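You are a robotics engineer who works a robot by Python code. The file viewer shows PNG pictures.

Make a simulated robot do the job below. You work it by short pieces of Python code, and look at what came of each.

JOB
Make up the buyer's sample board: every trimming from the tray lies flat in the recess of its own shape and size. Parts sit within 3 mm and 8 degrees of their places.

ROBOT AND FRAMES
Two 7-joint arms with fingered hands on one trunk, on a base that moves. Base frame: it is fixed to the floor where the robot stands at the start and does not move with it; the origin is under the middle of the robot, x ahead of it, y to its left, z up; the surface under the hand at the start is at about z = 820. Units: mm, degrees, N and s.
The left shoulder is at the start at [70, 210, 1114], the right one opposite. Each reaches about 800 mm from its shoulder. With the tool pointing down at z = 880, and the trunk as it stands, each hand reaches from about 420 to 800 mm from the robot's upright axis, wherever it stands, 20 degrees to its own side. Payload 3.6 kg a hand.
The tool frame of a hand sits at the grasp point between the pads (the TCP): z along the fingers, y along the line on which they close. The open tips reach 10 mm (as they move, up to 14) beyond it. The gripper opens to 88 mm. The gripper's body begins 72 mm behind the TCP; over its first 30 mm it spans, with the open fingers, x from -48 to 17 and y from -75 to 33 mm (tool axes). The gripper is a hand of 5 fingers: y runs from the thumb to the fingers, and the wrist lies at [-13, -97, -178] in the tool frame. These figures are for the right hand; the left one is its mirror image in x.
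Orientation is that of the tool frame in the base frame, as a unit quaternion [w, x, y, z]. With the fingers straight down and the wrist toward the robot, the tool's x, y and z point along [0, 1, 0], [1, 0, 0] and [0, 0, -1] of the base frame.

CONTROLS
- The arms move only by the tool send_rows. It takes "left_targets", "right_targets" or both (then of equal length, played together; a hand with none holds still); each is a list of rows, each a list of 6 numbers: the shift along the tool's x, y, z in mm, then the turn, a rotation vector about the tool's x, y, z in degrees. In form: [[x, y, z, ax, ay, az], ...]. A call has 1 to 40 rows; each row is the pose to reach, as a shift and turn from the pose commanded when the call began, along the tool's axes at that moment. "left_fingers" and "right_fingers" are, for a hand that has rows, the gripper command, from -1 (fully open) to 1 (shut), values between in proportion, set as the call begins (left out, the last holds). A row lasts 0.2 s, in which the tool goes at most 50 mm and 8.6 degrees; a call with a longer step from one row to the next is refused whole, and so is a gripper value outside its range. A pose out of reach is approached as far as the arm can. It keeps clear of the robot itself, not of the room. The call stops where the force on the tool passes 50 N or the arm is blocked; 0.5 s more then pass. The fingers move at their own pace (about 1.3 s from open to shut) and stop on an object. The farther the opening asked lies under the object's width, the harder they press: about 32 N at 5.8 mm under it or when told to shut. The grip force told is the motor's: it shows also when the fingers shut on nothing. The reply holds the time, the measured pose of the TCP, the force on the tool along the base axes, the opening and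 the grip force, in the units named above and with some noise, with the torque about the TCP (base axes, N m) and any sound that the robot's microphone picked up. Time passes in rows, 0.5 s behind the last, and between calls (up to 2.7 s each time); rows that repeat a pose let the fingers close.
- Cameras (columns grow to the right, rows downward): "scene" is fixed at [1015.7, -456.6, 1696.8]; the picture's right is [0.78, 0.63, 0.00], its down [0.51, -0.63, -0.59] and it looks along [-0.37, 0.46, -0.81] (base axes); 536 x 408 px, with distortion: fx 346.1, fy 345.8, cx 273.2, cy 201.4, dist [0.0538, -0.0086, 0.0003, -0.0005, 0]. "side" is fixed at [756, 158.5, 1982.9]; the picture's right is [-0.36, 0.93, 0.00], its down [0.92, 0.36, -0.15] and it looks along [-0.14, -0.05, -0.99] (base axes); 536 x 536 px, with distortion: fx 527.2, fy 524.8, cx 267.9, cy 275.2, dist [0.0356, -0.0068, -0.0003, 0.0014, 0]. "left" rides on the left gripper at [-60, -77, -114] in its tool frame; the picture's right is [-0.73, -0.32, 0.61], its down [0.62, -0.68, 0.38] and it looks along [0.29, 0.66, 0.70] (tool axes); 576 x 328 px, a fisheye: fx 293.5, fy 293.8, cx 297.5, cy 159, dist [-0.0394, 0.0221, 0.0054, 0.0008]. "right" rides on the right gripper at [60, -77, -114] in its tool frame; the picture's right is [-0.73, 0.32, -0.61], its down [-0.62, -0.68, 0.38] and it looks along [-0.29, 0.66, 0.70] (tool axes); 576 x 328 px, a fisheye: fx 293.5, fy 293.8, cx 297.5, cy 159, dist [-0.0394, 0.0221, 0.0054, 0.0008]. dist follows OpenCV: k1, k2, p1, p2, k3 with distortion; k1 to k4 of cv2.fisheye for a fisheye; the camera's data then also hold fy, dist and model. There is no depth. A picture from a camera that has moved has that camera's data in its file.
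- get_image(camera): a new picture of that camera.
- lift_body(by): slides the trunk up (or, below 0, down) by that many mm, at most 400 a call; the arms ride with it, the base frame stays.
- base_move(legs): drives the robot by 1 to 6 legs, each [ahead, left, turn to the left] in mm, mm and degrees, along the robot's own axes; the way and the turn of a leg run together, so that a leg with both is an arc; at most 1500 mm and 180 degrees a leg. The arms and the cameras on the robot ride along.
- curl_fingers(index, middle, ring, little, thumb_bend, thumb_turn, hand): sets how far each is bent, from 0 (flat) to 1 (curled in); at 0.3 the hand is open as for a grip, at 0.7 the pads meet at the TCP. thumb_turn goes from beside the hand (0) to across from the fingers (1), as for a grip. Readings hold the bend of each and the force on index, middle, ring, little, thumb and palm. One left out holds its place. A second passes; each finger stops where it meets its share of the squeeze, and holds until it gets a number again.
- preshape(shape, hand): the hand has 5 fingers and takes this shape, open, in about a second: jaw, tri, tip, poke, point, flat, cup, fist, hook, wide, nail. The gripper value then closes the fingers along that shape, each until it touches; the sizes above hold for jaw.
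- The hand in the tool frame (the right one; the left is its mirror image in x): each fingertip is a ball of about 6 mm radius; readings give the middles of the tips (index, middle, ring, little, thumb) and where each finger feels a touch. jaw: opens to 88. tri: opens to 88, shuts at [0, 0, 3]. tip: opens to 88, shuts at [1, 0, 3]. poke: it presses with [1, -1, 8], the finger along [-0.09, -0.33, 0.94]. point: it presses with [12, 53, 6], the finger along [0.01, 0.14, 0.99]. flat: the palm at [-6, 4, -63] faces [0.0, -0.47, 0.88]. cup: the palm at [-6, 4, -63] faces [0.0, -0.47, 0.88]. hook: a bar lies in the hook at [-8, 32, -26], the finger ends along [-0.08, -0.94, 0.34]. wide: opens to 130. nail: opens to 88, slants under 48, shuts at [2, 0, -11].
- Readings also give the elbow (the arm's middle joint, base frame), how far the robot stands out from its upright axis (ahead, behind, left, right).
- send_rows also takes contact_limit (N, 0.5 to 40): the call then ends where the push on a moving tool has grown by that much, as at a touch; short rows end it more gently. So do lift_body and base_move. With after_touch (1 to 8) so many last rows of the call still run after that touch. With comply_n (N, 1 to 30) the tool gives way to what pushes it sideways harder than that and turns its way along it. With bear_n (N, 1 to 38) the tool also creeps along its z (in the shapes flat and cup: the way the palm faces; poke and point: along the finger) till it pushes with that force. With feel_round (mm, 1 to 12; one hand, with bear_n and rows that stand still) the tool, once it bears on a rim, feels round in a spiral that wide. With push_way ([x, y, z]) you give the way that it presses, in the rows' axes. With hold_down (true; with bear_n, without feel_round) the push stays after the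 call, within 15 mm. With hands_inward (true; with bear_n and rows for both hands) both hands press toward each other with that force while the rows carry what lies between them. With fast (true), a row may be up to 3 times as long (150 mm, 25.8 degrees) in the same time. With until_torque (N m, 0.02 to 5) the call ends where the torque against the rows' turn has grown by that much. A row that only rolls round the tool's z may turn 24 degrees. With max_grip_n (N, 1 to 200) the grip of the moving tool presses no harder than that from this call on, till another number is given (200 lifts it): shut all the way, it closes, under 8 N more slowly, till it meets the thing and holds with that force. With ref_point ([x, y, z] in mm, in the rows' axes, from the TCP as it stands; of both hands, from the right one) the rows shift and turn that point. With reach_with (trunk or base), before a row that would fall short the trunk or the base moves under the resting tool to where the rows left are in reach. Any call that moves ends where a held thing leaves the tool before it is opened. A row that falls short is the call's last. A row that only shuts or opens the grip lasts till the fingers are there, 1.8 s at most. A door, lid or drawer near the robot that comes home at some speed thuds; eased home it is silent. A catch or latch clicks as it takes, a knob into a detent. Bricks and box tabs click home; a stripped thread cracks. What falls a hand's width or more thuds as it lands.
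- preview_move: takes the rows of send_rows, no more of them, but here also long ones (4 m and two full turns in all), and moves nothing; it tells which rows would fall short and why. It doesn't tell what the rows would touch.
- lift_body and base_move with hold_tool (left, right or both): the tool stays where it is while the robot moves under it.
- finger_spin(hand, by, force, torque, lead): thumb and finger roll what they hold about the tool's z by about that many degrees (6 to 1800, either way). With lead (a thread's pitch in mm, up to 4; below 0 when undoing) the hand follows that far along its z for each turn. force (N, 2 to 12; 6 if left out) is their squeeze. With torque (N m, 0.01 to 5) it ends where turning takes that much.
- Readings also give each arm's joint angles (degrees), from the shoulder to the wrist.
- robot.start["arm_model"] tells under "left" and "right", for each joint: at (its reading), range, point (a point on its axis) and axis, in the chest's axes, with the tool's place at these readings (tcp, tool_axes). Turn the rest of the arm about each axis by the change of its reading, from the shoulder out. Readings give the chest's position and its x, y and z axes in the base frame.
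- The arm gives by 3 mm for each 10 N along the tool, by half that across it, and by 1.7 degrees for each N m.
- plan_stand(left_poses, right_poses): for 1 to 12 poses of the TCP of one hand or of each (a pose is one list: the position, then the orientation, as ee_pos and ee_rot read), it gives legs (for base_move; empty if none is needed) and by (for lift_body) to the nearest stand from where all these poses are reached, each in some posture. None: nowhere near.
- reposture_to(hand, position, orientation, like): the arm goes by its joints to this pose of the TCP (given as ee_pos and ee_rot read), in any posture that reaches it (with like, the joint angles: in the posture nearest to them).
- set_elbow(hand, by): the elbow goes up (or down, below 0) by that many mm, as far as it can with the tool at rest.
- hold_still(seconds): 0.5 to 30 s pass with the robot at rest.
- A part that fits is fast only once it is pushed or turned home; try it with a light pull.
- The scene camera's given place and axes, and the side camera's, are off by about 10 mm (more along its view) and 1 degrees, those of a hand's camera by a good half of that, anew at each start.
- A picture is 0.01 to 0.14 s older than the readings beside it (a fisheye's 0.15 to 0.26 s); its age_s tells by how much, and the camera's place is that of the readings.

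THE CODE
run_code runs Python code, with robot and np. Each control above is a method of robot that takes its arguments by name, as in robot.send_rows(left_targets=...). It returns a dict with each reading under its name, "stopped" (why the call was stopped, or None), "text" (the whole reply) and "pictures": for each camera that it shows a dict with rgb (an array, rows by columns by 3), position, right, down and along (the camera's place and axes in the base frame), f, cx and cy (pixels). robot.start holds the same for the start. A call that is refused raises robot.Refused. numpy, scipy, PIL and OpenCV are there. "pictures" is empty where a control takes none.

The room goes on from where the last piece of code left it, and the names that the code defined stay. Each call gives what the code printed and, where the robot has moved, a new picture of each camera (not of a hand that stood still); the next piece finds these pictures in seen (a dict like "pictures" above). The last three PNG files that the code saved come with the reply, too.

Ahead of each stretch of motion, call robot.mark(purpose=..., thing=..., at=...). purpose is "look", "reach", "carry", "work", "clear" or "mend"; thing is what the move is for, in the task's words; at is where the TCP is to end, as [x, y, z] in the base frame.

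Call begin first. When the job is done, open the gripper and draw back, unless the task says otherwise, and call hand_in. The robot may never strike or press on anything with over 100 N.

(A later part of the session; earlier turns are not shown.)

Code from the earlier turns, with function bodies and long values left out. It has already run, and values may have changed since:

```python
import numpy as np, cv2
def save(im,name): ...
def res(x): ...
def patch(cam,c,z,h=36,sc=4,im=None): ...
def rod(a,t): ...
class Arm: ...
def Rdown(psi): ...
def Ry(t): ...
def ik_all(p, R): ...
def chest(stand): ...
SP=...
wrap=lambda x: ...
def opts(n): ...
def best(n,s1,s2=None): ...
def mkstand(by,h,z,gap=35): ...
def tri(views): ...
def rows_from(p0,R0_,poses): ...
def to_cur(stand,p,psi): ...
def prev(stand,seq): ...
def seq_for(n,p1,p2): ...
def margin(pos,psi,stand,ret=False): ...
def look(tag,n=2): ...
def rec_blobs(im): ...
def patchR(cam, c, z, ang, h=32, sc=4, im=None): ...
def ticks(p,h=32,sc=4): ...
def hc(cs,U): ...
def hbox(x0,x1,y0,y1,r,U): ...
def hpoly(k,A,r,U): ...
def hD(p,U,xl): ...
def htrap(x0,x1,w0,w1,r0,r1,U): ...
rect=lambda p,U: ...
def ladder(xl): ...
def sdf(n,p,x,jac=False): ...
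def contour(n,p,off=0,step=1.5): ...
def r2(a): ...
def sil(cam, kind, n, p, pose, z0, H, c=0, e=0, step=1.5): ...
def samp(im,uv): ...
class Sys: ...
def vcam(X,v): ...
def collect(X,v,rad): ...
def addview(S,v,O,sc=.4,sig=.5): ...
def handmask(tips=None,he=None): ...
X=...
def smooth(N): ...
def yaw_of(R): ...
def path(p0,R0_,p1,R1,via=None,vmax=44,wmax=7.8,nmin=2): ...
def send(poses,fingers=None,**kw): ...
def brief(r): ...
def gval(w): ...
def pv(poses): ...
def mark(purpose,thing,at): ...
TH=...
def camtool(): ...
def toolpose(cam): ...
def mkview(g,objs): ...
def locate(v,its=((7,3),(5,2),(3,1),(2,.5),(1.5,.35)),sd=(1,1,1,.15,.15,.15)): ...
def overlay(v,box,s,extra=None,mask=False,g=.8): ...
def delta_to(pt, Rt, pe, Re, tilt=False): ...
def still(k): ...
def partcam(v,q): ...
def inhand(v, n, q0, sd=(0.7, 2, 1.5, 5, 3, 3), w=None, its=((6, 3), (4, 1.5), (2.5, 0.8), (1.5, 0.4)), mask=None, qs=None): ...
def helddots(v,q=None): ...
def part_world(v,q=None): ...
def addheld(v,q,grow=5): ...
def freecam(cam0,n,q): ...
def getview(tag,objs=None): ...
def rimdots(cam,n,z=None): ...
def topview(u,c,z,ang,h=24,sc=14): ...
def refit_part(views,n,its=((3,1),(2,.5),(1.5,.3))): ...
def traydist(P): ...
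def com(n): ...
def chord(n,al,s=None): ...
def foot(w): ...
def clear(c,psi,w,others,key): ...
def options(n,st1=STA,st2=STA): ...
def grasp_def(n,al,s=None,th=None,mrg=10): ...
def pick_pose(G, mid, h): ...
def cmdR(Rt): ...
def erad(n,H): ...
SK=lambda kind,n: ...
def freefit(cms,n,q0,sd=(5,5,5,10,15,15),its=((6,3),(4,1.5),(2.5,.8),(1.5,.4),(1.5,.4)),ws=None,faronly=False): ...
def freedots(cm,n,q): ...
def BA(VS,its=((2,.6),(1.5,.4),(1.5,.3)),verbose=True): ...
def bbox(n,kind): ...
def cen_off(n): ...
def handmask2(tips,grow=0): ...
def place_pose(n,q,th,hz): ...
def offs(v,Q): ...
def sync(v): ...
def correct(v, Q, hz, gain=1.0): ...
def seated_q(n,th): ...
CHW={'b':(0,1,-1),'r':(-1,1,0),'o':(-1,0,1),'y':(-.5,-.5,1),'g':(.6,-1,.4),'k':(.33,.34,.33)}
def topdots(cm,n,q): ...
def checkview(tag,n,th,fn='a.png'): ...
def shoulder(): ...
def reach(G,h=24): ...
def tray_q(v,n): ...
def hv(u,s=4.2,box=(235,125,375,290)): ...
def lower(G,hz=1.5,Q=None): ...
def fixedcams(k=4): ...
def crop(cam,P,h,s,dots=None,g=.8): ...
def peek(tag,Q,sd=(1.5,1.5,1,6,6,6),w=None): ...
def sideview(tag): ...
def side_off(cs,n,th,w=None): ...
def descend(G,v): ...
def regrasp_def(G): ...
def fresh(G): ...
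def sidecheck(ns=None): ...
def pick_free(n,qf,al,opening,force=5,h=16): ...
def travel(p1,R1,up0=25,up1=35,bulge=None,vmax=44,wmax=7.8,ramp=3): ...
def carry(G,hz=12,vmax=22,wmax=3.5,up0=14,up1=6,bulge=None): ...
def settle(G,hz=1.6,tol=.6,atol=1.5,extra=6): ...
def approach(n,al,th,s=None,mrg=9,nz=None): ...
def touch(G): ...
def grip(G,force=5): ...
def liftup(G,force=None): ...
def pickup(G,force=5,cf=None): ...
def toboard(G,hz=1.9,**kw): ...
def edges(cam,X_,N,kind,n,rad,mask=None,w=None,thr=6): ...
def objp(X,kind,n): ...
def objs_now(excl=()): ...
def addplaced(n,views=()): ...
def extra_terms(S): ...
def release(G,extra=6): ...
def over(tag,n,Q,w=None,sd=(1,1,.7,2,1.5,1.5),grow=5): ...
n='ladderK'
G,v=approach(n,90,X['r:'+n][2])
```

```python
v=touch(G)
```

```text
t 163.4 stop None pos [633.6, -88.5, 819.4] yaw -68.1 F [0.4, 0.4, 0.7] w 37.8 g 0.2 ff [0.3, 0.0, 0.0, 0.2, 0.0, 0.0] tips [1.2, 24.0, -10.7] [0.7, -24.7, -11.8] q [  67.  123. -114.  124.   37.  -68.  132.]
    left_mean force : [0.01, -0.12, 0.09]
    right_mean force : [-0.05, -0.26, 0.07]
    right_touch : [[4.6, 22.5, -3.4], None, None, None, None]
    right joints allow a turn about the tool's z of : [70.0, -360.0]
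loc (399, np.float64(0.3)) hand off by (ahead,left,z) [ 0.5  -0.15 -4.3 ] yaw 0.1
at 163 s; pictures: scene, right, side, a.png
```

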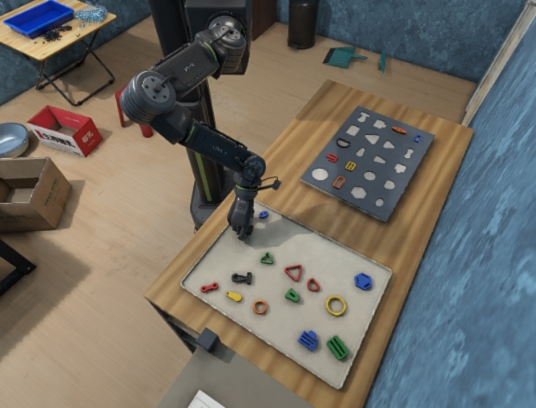

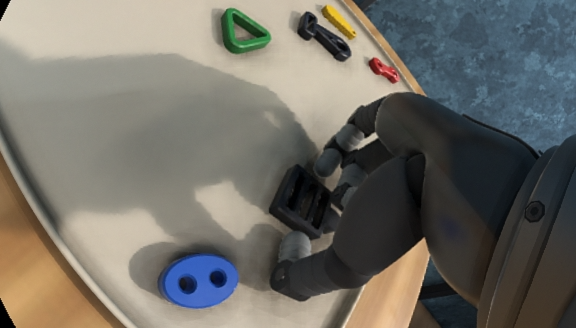

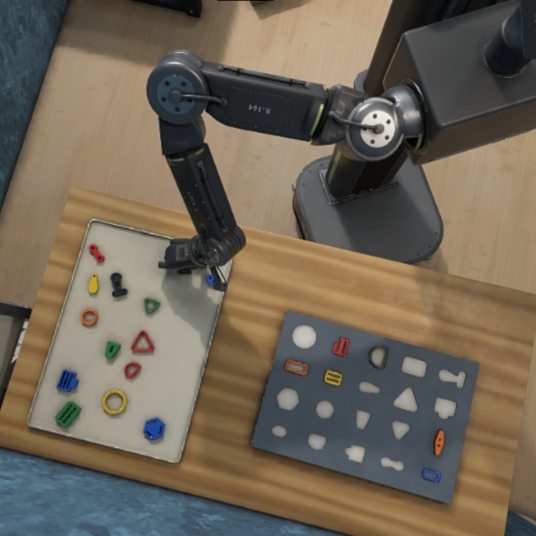

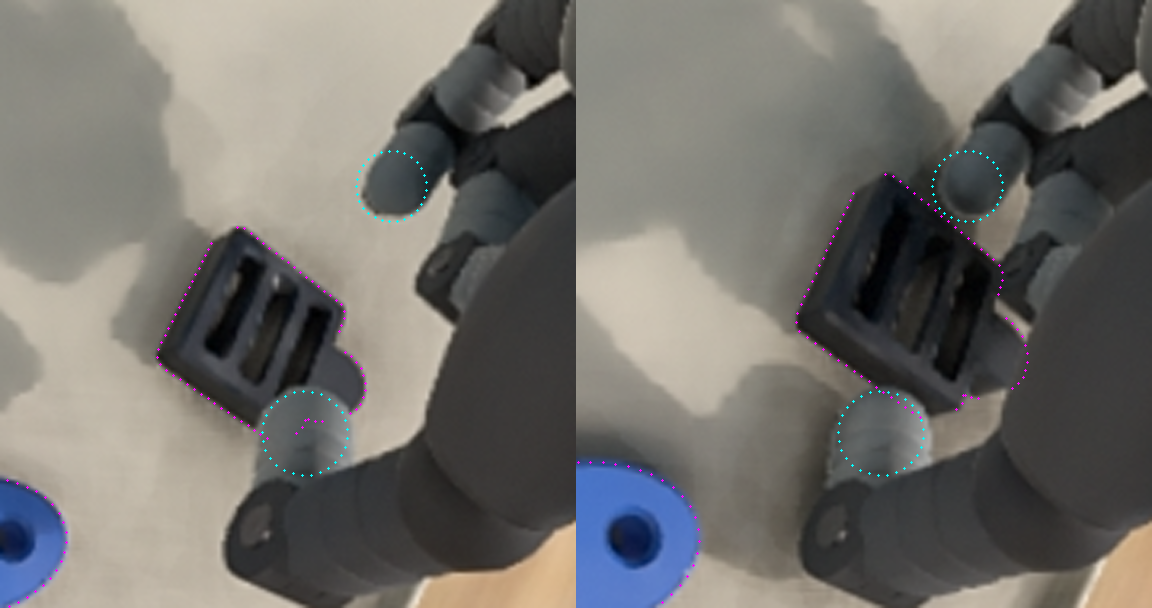

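```python
ok=pickup(G,5); print(ok)
```

```text
t 165.1 stop None pos [633.6, -88.5, 819.1] yaw -68.1 F [-0.6, 0.0, 3.0] w 24.5 g 4.7 ff [6.1, 0.1, 0.0, 0.0, 6.1, 0.1] tips [2.7, 17.2, -11.7] [0.8, -21.0, -10.3] q [  67.  123. -114.  124.   37.  -68.  132.]
    right_touch : [[2.4, 14.0, -9.0], None, None, None, [0.8, -14.7, -10.3]]
    right joints allow a turn about the tool's z of : [70.0, -360.0]
part width 28.4
before [ -0.46   0.92   9.54 -90.11   0.     0.  ] 
held   [ -0.12   1.48   9.59 -89.13  -0.28   0.11] (48, np.float64(0.09)) H [8.2  0.88]
t 166.2 stop None pos [633.3, -88.1, 840.0] yaw -68.1 F [-0.7, -0.4, 1.2] w 24.1 g 4.9 ff [4.9, 0.1, 0.1, 0.0, 4.8, 0.0] tips [2.0, 18.0, -9.7] [0.8, -21.0, -10.3] q [  66.  126. -109.  126.   40.  -69.  128.]
    right_touch : [[1.5, 14.4, -10.1], None, None, None, [1.1, -14.8, -10.4]]
    right joints allow a turn about the tool's z of : [70.0, -360.0]
lifted [  0.01   1.48   9.42 -89.28  -1.72   0.21] (49, np.float64(0.15))
True
at 166 s; pictures: scene, right, side, a.png
```

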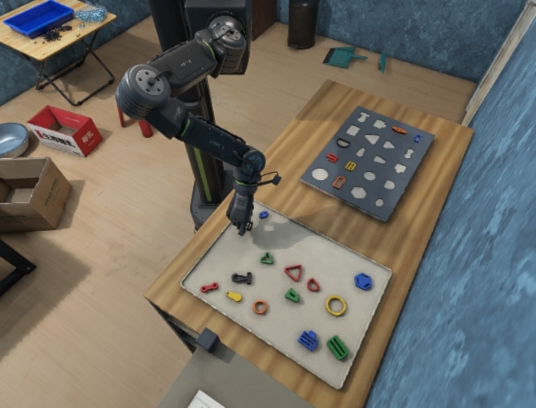

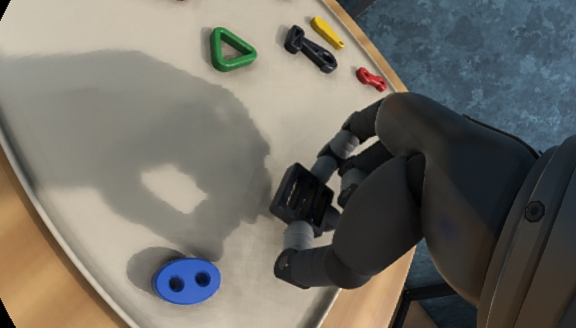

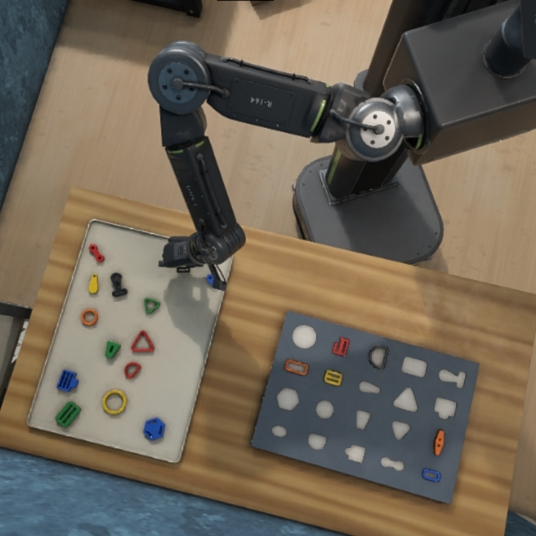

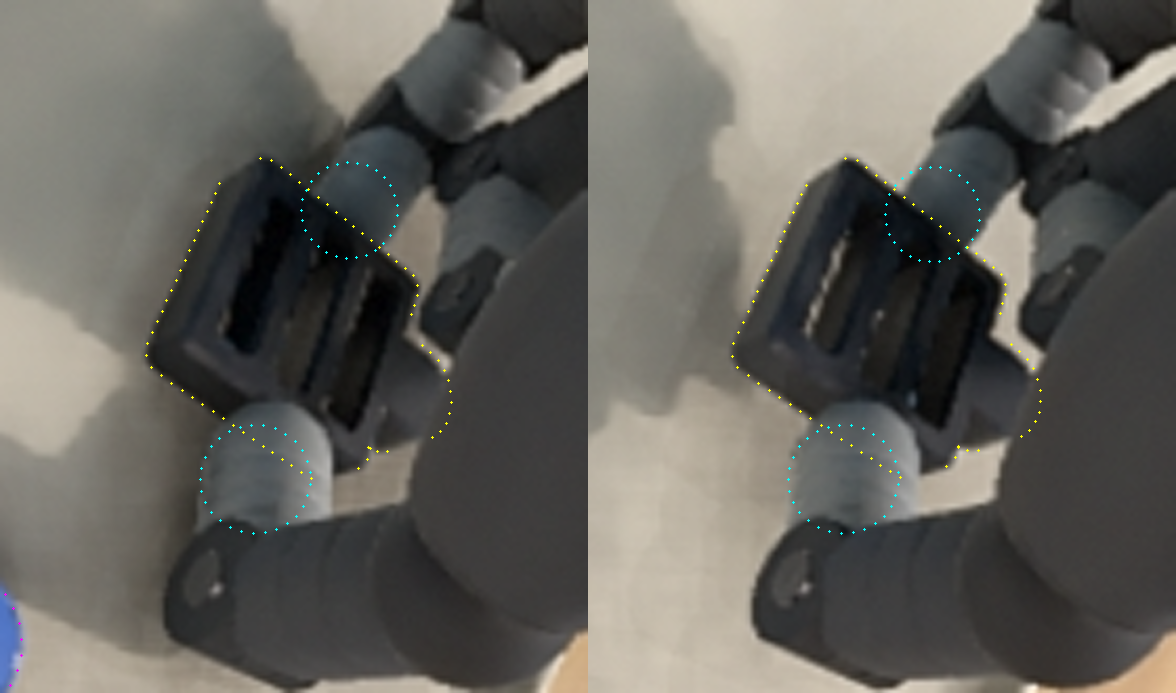

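```python
v=toboard(G)
```

```text
t 172.7 stop None pos [869.7, 389.7, 844.2] yaw 4.8 F [0.1, -0.3, 0.2] w 23.8 g 5.0 ff [4.6, 0.0, 0.0, 0.0, 4.6, 0.0] tips [1.7, 16.8, -10.7] [1.9, -19.7, -10.5] q [ 75.  54. -92.  84.  45. -64.  79.]
    right_touch : [[2.7, 13.5, -11.3], None, None, None, [2.8, -15.4, -11.0]]
    right joints allow a turn about the tool's z of : [70.0, -110.0]
rows 31 took 6.0
loc (309, np.float64(0.21)) inhand [  0.05   1.94   9.17 -90.31  -1.01   0.05] (48, np.float64(0.18)) offset (x,y,height,turn) [-2.23 -1.4  11.67 -1.08]
t 173.6 stop None pos [872.2, 390.8, 835.2] yaw 5.8 F [0.6, 0.1, -0.4] w 23.8 g 4.9 ff [4.6, 0.0, 0.1, 0.0, 4.6, 0.0] tips [1.7, 16.8, -10.7] [1.9, -19.7, -10.5] q [ 74.  54. -92.  83.  44. -62.  78.]
    right_touch : [[1.9, 13.5, -11.3], None, None, None, [1.4, -14.5, -11.7]]
    right joints allow a turn about the tool's z of : [70.0, -100.0]
loc (266, np.float64(0.15)) inhand [  0.18   1.79   8.87 -90.46  -0.4    0.21] (46, np.float64(0.1)) offset (x,y,height,turn) [ 0.46  0.66  1.98 -0.04]
at 174 s; pictures: scene, right, side, a.png
```

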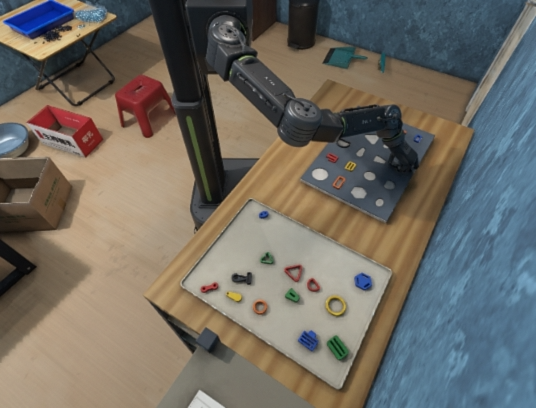

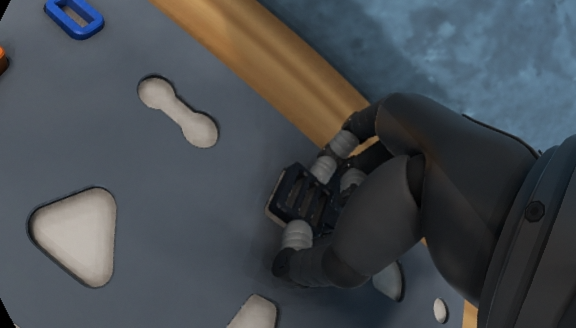

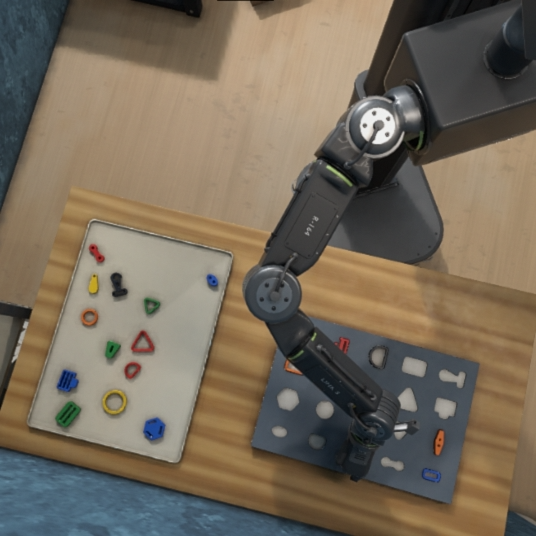

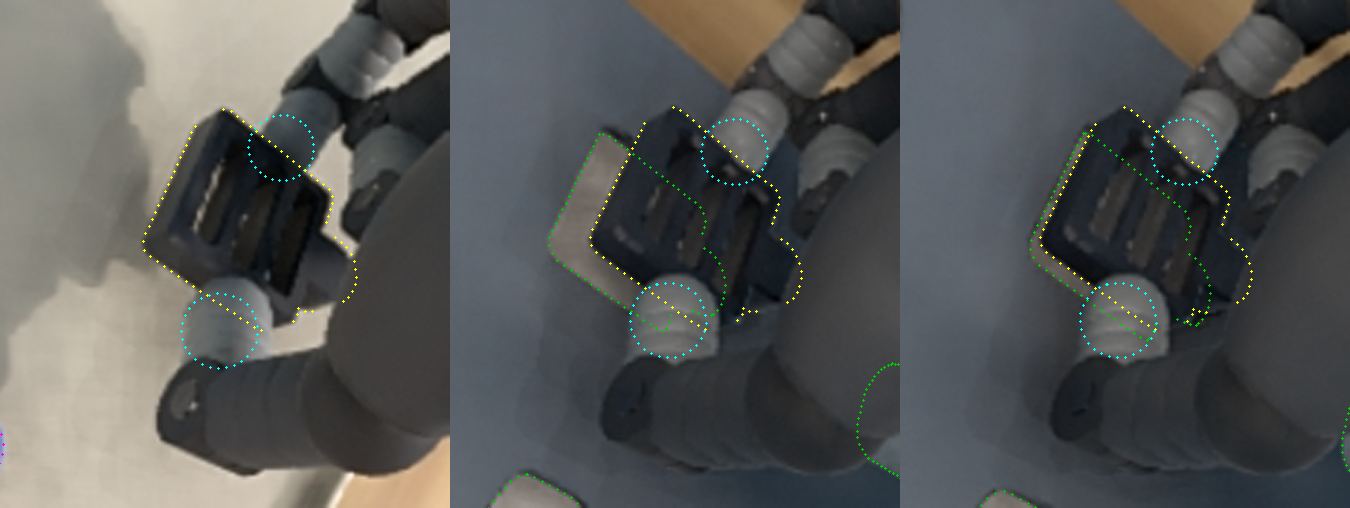

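```python
v=settle(G)
```

```text
t 174.1 stop None pos [872.2, 390.4, 835.6] yaw 5.8 F [0.0, 0.2, -0.4] w 23.8 g 4.6 ff [4.6, 0.1, 0.0, 0.0, 4.6, 0.0] tips [1.7, 16.8, -10.7] [1.9, -19.7, -10.5] q [ 74.  54. -92.  83.  44. -62.  78.]
    right_touch : [[1.6, 14.4, -10.7], None, None, None, [2.1, -15.6, -10.0]]
    right joints allow a turn about the tool's z of : [70.0, -100.0]
loc (266, np.float64(0.15)) inhand [  0.22   1.73   8.83 -90.29  -0.31   0.14] (45, np.float64(0.14)) offset (x,y,height,turn) [0.25 0.97 1.47 0.13]
t 174.5 stop None pos [872.2, 390.3, 835.5] yaw 5.8 F [0.2, 0.3, -0.1] w 23.8 g 4.8 ff [4.6, 0.0, 0.0, 0.0, 4.5, 0.1] tips [1.7, 16.8, -10.7] [1.9, -19.7, -10.5] q [ 74.  54. -92.  83.  44. -62.  78.]
    right_touch : [[1.9, 13.8, -11.8], None, None, None, [3.1, -15.0, -10.7]]
    right joints allow a turn about the tool's z of : [70.0, -100.0]
loc (258, np.float64(0.14)) inhand [  0.26   1.79   8.7  -90.42  -0.09   0.11] (46, np.float64(0.11)) offset (x,y,height,turn) [ 0.34 -0.22  1.4   0.01]
t 176.8 stop None pos [871.7, 389.6, 859.0] yaw 5.8 F [-0.1, -1.2, 0.1] w 34.1 g 0.0 ff [0.0, 0.0, 0.0, 0.1, 0.0, 0.1] tips [1.4, 22.0, -9.9] [0.7, -24.0, -10.3] q [ 76.  55. -90.  85.  46. -64.  76.]
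    right joints allow a turn about the tool's z of : [70.0, -100.0]
if seated: offset [-0.39  0.07] turn -0.8 (46, np.float64(0.14)) loc (287, np.float64(0.14)) (on the rim it would seem shifted by [ 1.68 -0.98] )
at 177 s; pictures: scene, right, side, a.png
```

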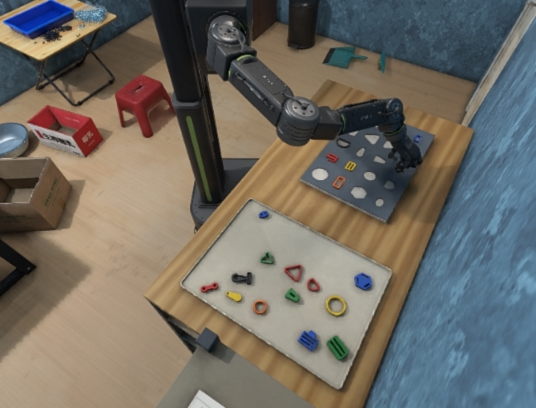

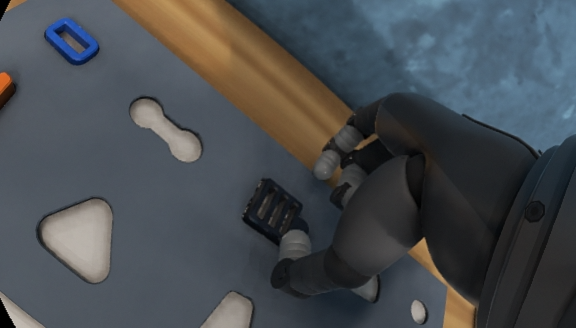

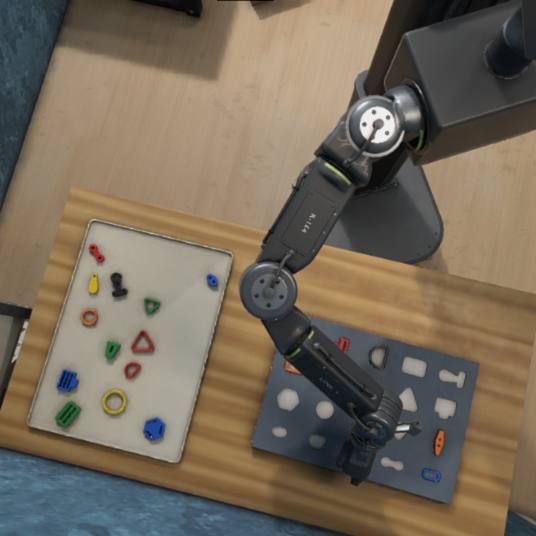

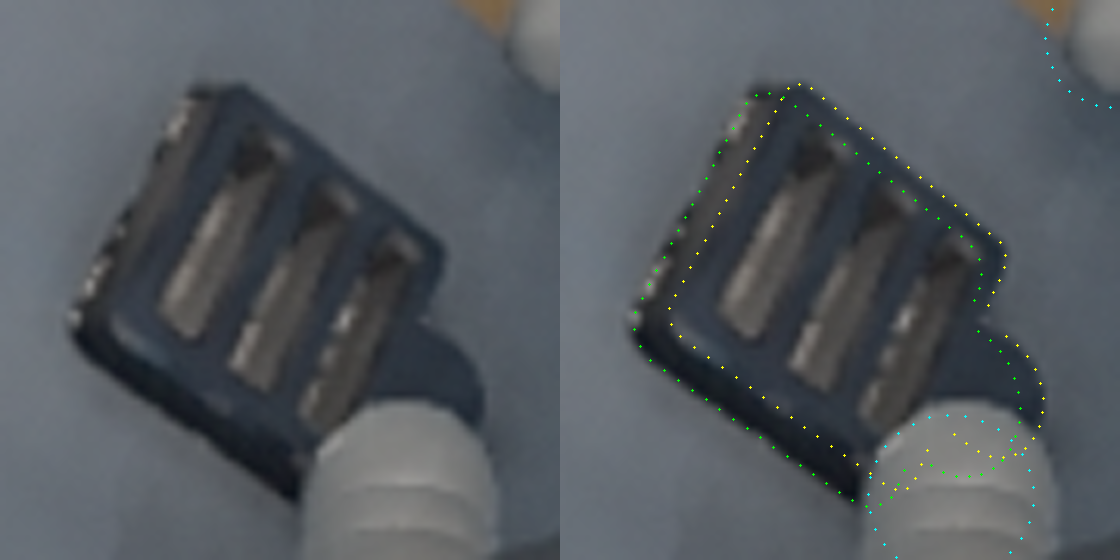

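```python
n='trap'; print(TH)
G,v=approach(n,0,X['r:'+n][2])
if v is not None: save(G['im'],'a.png')
```

```text
{'hex': 'blue hexagon plate', 'ringL': 'large yellow ring', 'sliderL': 'green slider', 'ladderB': 'blue ladder buckle', 'toggle': 'orange toggle', 'dS': 'small red D-ring', 'trap': 'green cord end', 'triL': 'red triangle ring', 'sliderS': 'yellow slider', 'ringS': 'small orange ring', 'loopB': 'blue loop', 'ghook': 'red G-hook', 'triS': 'green triangle ring', 'snap': 'black snap hook', 'pull': 'yellow zip pull', 'bone': 'red link', 'rectO': 'orange rectangle ring', 'dL': 'black D-ring', 'ladderK': 'black ladder buckle', 'oval': 'blue oval cord stop'}
w 33.5 psi -0 -> 6 tray [] board []
t 181.3 stop None pos [858.3, -163.1, 849.4] yaw -0.6 F [-0.3, 1.2, -0.1] w 41.3 g 0.0 ff [0.0, 0.0, 0.0, 0.0, 0.0, 0.0] tips [1.1, 26.8, -10.3] [1.0, -27.3, -11.3] q [  81.  103. -114.   58.  124.  -28.  -22.]
    right joints allow a turn about the tool's z of : [0.0, -20.0]
loc (412, np.float64(0.34)) [ 0.27 -0.47 -0.09 -0.05 -0.13 -0.07] hand off by [0.75 0.36 4.34]
H [11.48  0.87] w 33.6
at 181 s; pictures: scene, right, side, a.png
```

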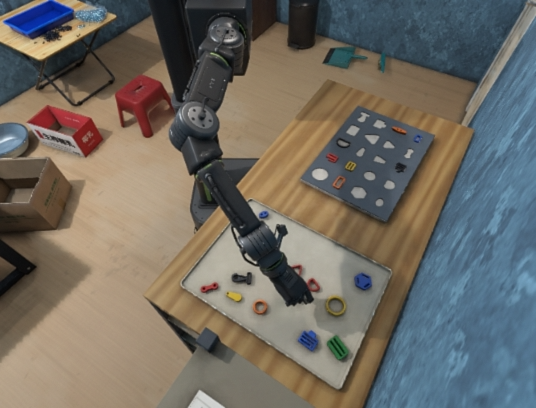

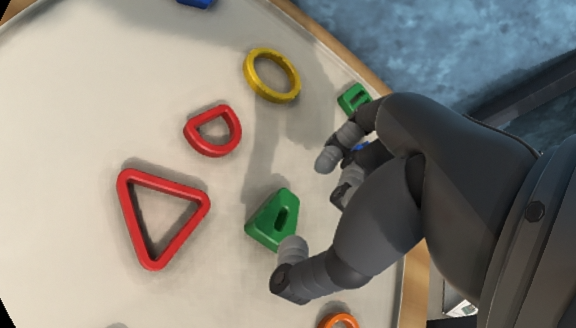

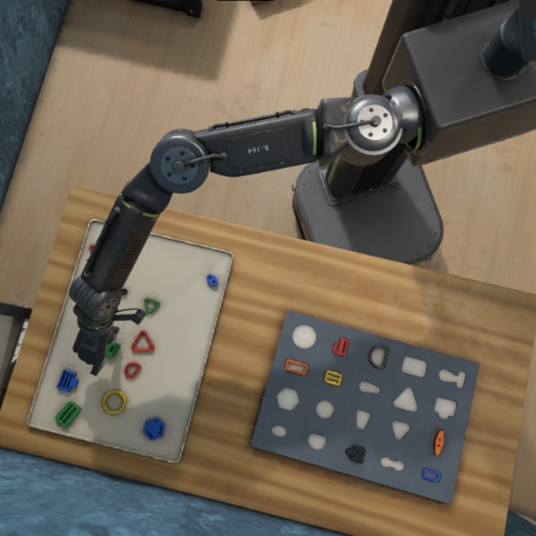

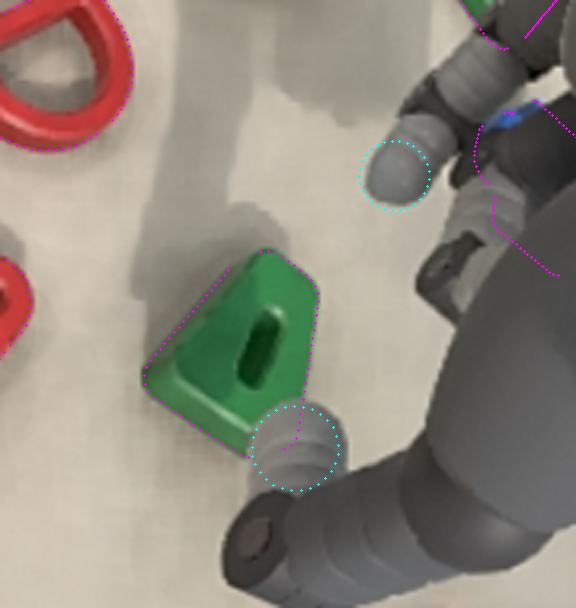

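```python
v=touch(G)
```

```text
t 183.4 stop None pos [857.4, -164.0, 818.9] yaw -0.6 F [0.2, 0.1, 2.3] w 41.8 g 0.1 ff [1.6, 0.0, 0.0, 0.1, 0.7, 0.0] tips [-0.3, 27.3, -11.6] [1.0, -27.3, -11.3] q [  87.  100. -126.   54.  136.  -25.  -30.]
    left_mean force : [0.1, -0.02, 0.03]
    right_mean force : [0.15, -0.15, 1.26]
    right_touch : [[2.9, 24.8, -3.8], None, None, None, [-2.3, -22.7, -4.5]]
    right joints allow a turn about the tool's z of : [0.0, -10.0]
loc (376, np.float64(0.31)) hand off by (ahead,left,z) [-0.64  0.57 -4.69] yaw 0.0
at 183 s; pictures: scene, right, side, a.png
```

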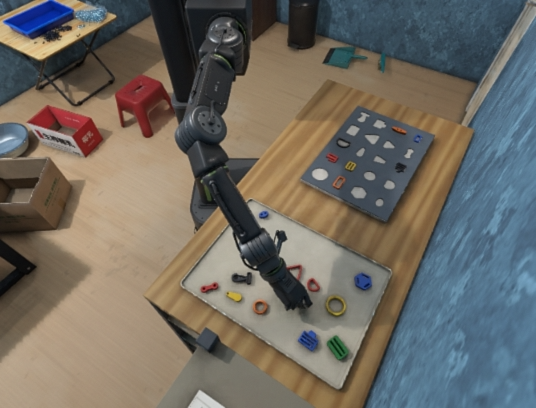

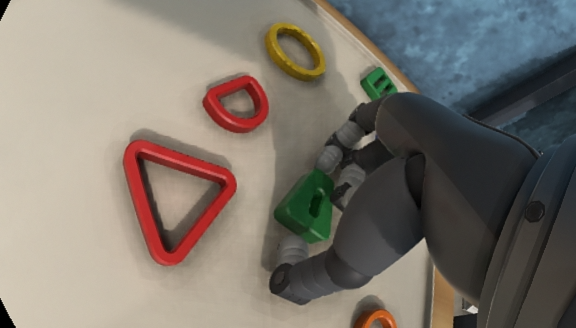

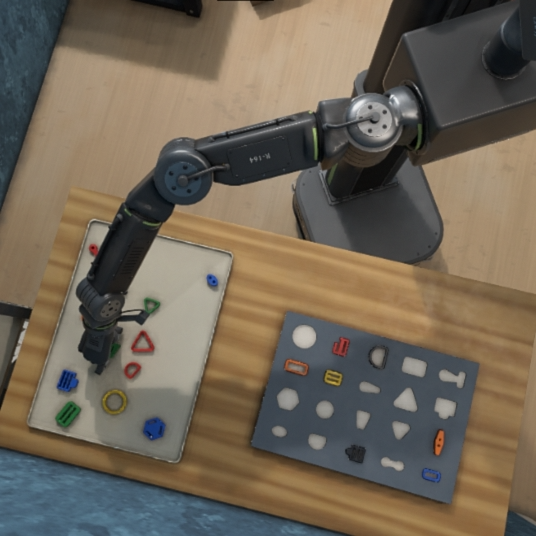

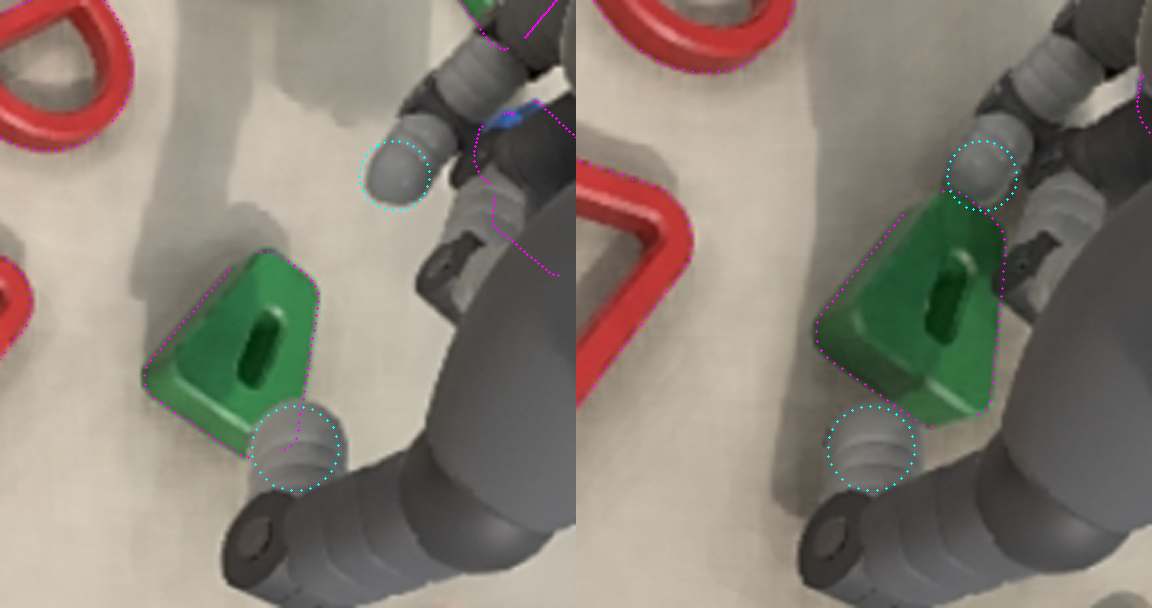

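```python
ok=pickup(G,5); print(ok)
```

```text
t 184.2 stop None pos [857.5, -165.5, 820.0] yaw -0.5 F [0.9, -0.1, 2.9] w 33.3 g 4.8 ff [3.8, 0.0, 0.0, 0.1, 1.8, 0.0] tips [0.7, 21.4, -10.2] [0.9, -23.0, -10.3] q [  88.  100. -126.   54.  137.  -25.  -30.]
    right_touch : [[3.2, 17.4, -6.4], None, None, None, [0.5, -18.3, -9.3]]
    right joints allow a turn about the tool's z of : [0.0, -10.0]
part width 33.6
before [-0.75  1.06 10.91 -0.05  0.    0.  ] 
held   [-1.99  0.11 10.95 -6.97 -1.92 -1.05] (33, np.float64(0.58)) H [11.46  0.81]
t 185.4 stop None pos [857.7, -166.0, 840.8] yaw -0.5 F [0.0, -1.1, -0.2] w 29.1 g 4.9 ff [5.1, 0.0, 0.1, 0.1, 5.1, 0.0] tips [0.9, 20.0, -11.0] [2.3, -22.7, -11.7] q [  82.  103. -117.   57.  127.  -28.  -24.]
    right_touch : [[1.5, 15.8, -10.9], None, None, None, [2.0, -17.8, -10.9]]
    right joints allow a turn about the tool's z of : [0.0, -20.0]
lifted [-1.93  0.58 10.87 -7.55 -2.86 -1.36] (35, np.float64(0.74))
True
at 185 s; pictures: scene, right, side, a.png
```

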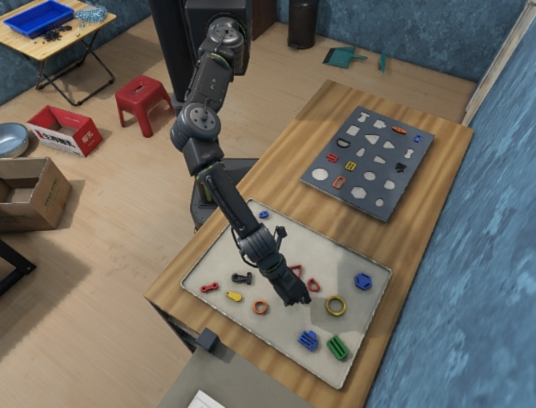

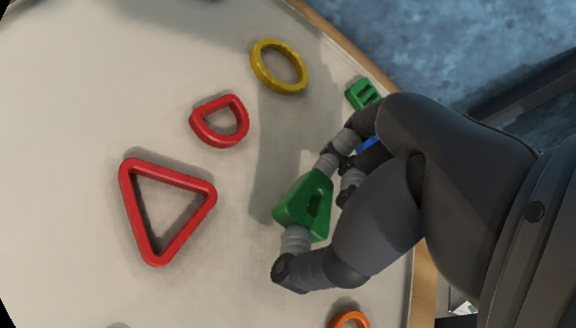

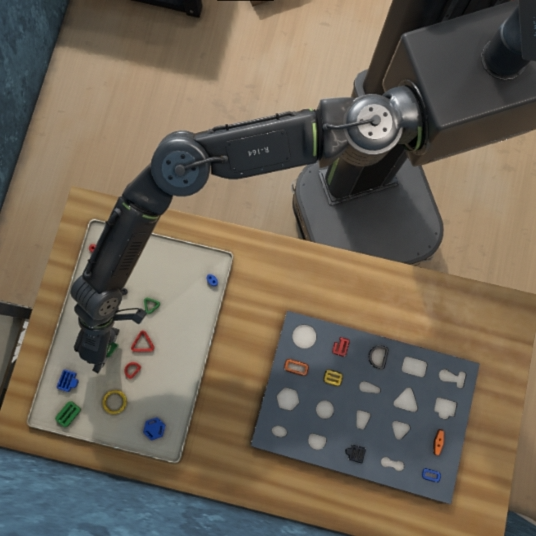

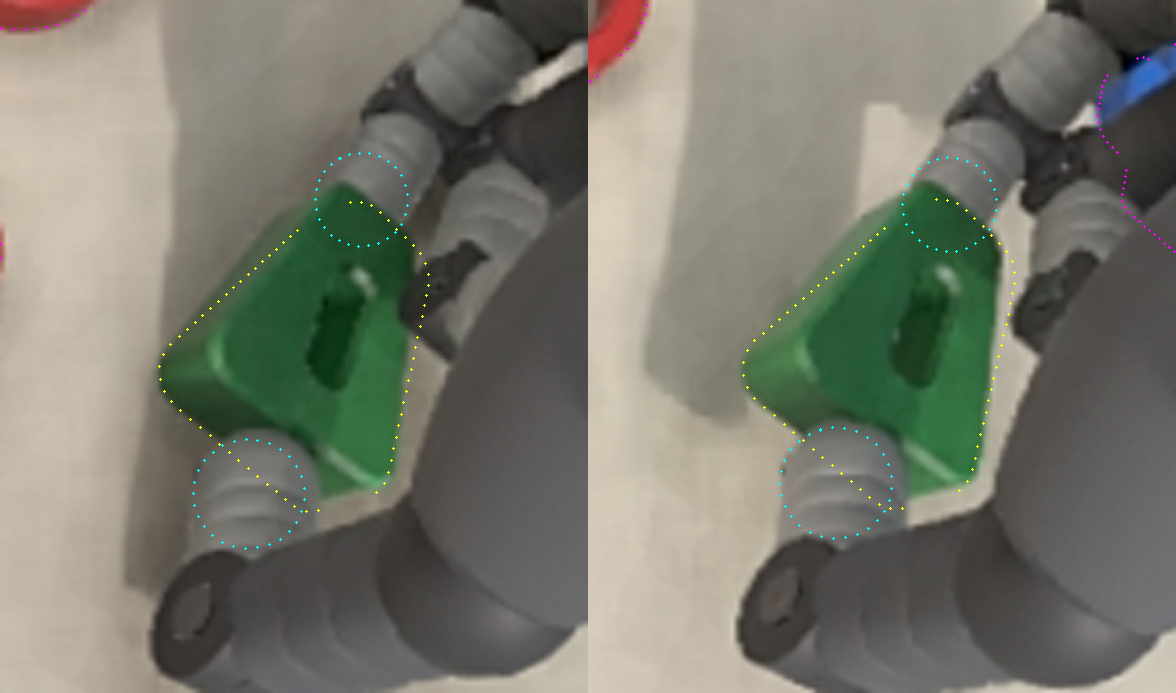

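```python
print(CHW,X['h:trap'],X['s:trap'])
v=G['vl']; q0=np.array([-0.75,1.0,10.9,-0.05,0,0])
ims=[]
for its in [((2.5,.8),(1.5,.4)),((1.5,.6),(1.5,.4))]:
    q=inhand(v,'trap',q0,sd=(1.2,1.5,.7,3,3,3),mask=v['hmask'],its=its); print(q[0],q[2:]); ims.append(hv(v))
save(np.hstack(ims),'a.png')
```

```text
{'b': (0, 1, -1), 'r': (-1, 1, 0), 'o': (-1, 0, 1), 'y': (-0.5, -0.5, 1), 'g': (0.6, -1, 0.4), 'k': (0.33, 0.34, 0.33)} [11.46  0.81] [18.77 14.65  8.72  4.99  5.32]
[-1.08  1.77 10.75 -0.47 -0.71 -0.54] (39, np.float64(0.16))
[-1.08  1.77 10.75 -0.49 -0.73 -0.56] (39, np.float64(0.15))
at 185 s; pictures: a.png
```

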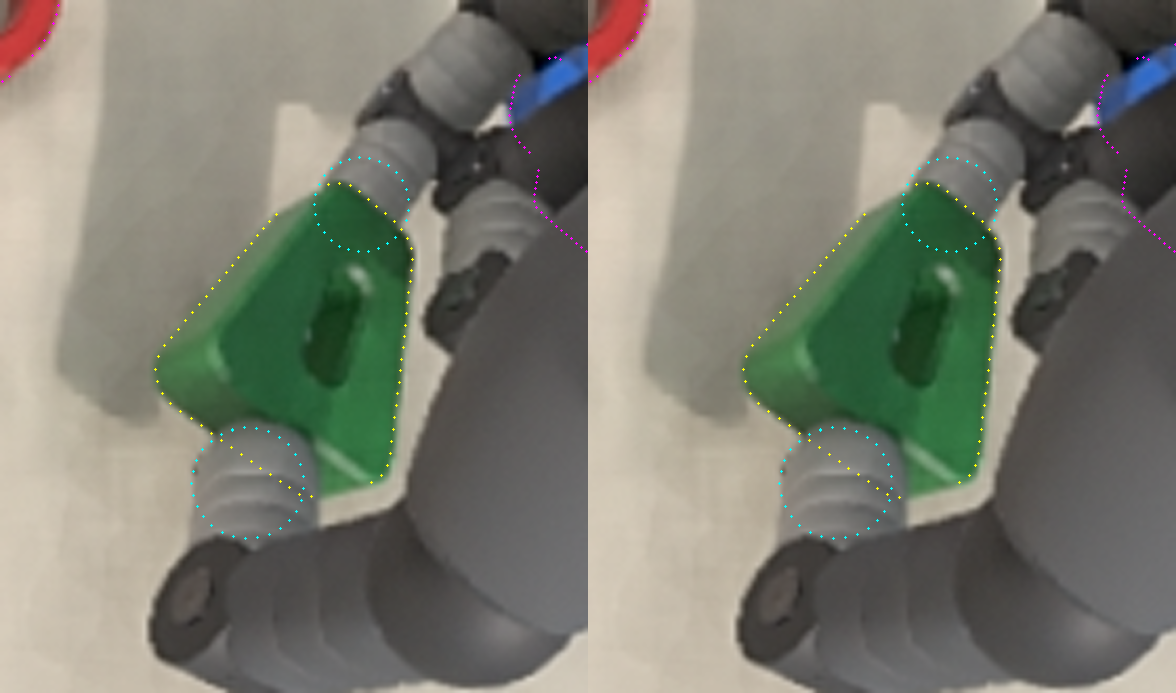

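```python
G['Q']=q[0]; v=toboard(G)
```

```text
t 192.5 stop None pos [804.8, 380.9, 844.5] yaw 6.1 F [-0.8, 0.3, -0.1] w 28.9 g 5.5 ff [5.2, 0.1, 0.0, 0.0, 5.2, 0.0] tips [0.9, 20.0, -11.0] [0.9, -21.7, -11.0] q [ 69.  60. -86. 102.  38. -72.  86.]
    right_touch : [[1.3, 16.2, -11.9], None, None, None, [0.9, -17.6, -10.4]]
    right joints allow a turn about the tool's z of : [80.0, -130.0]
rows 31 took 6.6
loc (451, np.float64(0.18)) inhand [-1.13  1.47 10.75  0.82 -1.03 -0.51] (39, np.float64(0.13)) offset (x,y,height,turn) [ 0.03  0.12 11.87  1.38]
t 193.2 stop None pos [804.0, 378.5, 833.7] yaw 4.9 F [-0.2, 0.3, 0.7] w 28.9 g 4.7 ff [5.6, 0.0, 0.1, 0.1, 5.3, 0.0] tips [0.9, 20.0, -11.0] [0.9, -21.7, -11.0] q [ 68.  59. -87. 101.  37. -72.  87.]
    right_touch : [[0.7, 16.5, -10.5], None, None, None, [1.2, -17.9, -10.7]]
    right joints allow a turn about the tool's z of : [80.0, -130.0]
loc (428, np.float64(0.19)) inhand [-1.09  1.38 10.76  0.66 -1.33 -0.64] (39, np.float64(0.16)) offset (x,y,height,turn) [ 0.41 -1.17  2.1   0.2 ]
at 193 s; pictures: scene, right, side, a.png
```

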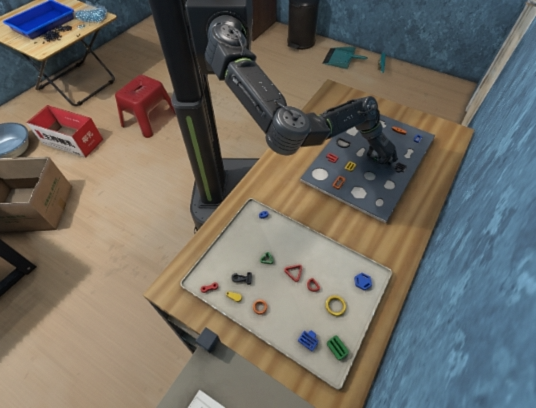

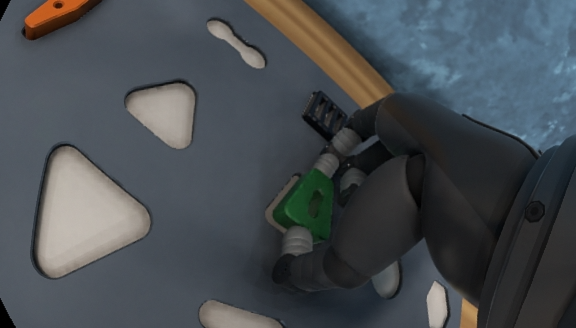

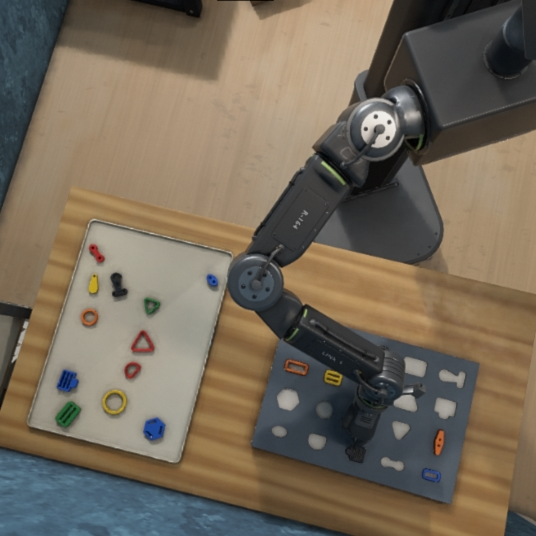

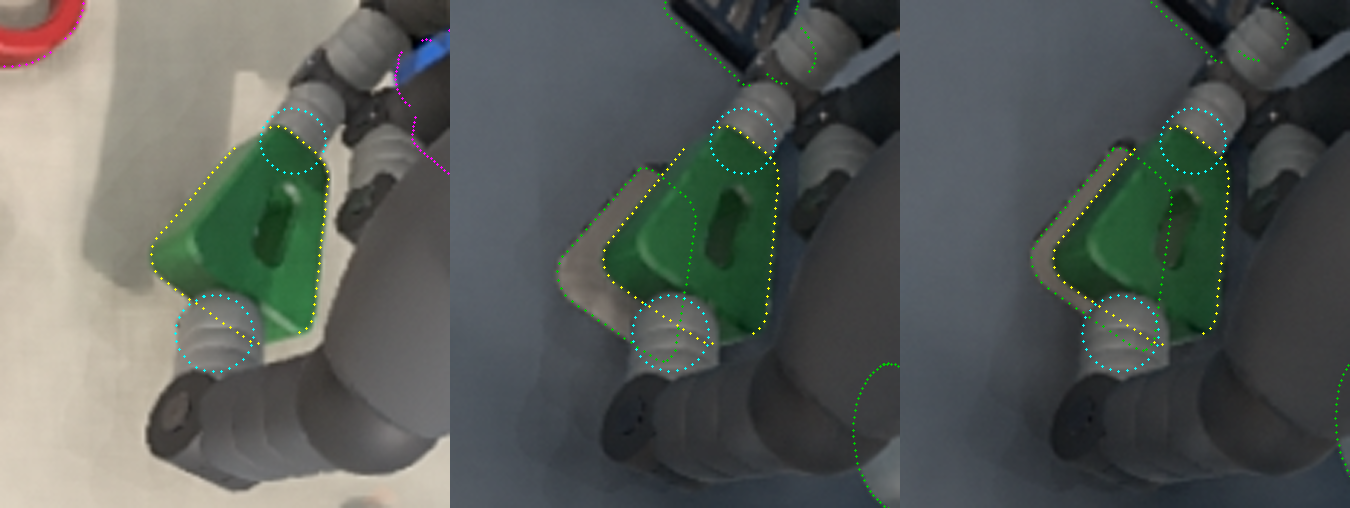

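```python
v=settle(G)
```

```text
t 194.0 stop None pos [803.5, 381.0, 834.0] yaw 4.9 F [0.2, -0.2, 1.2] w 28.9 g 4.8 ff [6.3, 0.1, 0.1, 0.0, 5.1, 0.0] tips [0.9, 20.0, -11.0] [0.9, -21.7, -11.0] q [ 68.  59. -87. 101.  37. -72.  88.]
    right_touch : [[1.9, 17.4, -9.8], None, None, None, [0.6, -18.4, -10.4]]
    right joints allow a turn about the tool's z of : [80.0, -130.0]
loc (415, np.float64(0.18)) inhand [-1.    1.4  10.77  0.63 -1.48 -0.68] (39, np.float64(0.14)) offset (x,y,height,turn) [ 0.36 -0.18  1.12  0.02]
t 196.6 stop None pos [803.8, 381.1, 858.4] yaw 4.5 F [0.4, 0.8, -0.1] w 40.1 g 0.0 ff [0.0, 0.1, 0.1, 0.1, 0.0, 0.0] tips [1.1, 25.2, -11.4] [0.9, -26.5, -10.8] q [ 70.  60. -85. 103.  40. -75.  86.]
    right joints allow a turn about the tool's z of : [70.0, -130.0]
if seated: offset [-0.4  -0.31] turn -0.4 (35, np.float64(0.1)) loc (454, np.float64(0.16)) (on the rim it would seem shifted by [ 1.64 -1.08] )
at 197 s; pictures: scene, right, side, a.png
```

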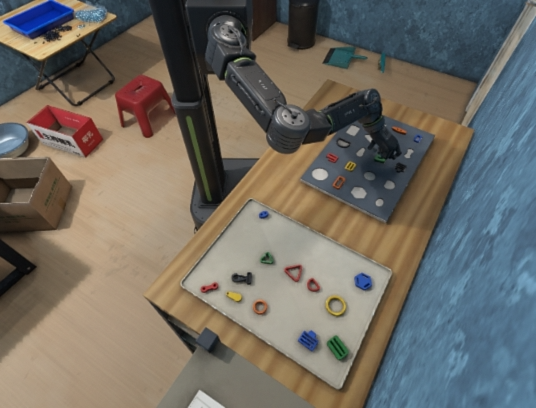

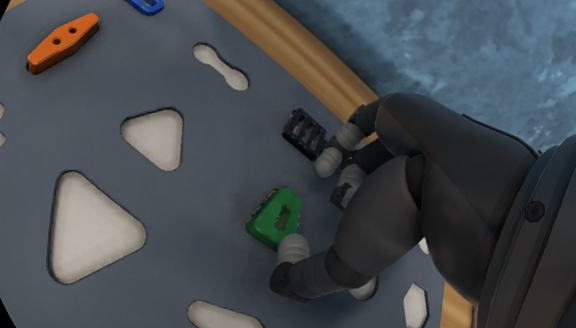

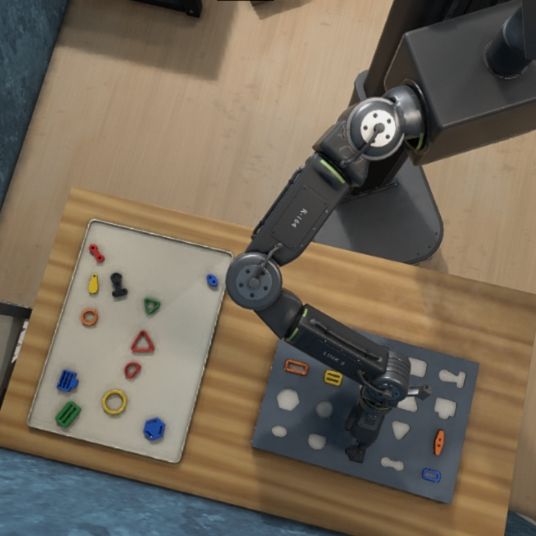

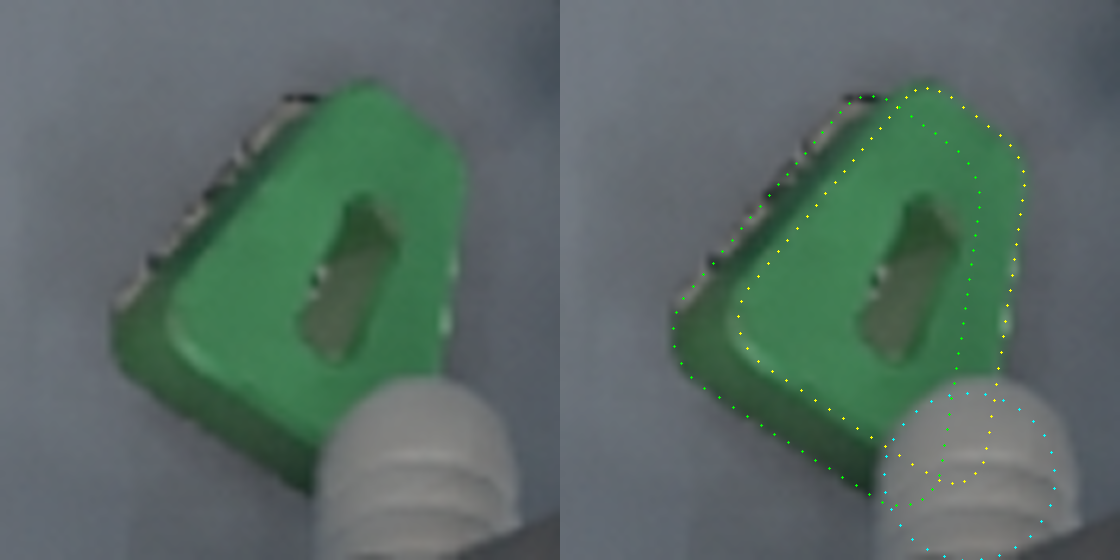

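```python
n='triS'; print(X['s:triS'],X['s:triL'],SP['triS'])
for al in (0,60,120,300): print(al,chord(n,al))
G,v=approach(n,60,X['r:'+n][2])
if v is not None: save(G['im'],'a.png')
```

```text
[14.11  7.91] [17.87  7.85] (np.float64(1.537613259432948), 4.3, 120, [(0, 0), (120, 0), (240, 0)])
0 (array([3.07, 0.  ]), np.float64(32.60000000000046))
60 (array([-1.58, -2.68]), np.float64(32.60000000000046))
120 (array([-1.58,  2.68]), np.float64(32.60000000000046))
300 (array([-1.58,  2.68]), np.float64(32.60000000000046))
w 32.6 psi 62 -> 66 tray [] board []
t 200.3 stop None pos [738.3, -127.3, 846.5] yaw 62.0 F [0.4, 0.5, -1.0] w 40.8 g 0.1 ff [0.0, 0.1, 0.0, 0.0, 0.0, 0.0] tips [1.0, 26.1, -10.5] [0.9, -26.5, -10.8] q [  96.  115. -118.   62.  139.  -66.  -94.]
    right joints allow a turn about the tool's z of : [60.0, -20.0]
loc (160, np.float64(0.17)) [-1.25  0.18 -0.26  0.01 -0.05  0.01] hand off by [ 0.53 -0.93  1.57]
H [7.83 0.86] w 32.6
at 200 s; pictures: scene, right, side, a.png
```

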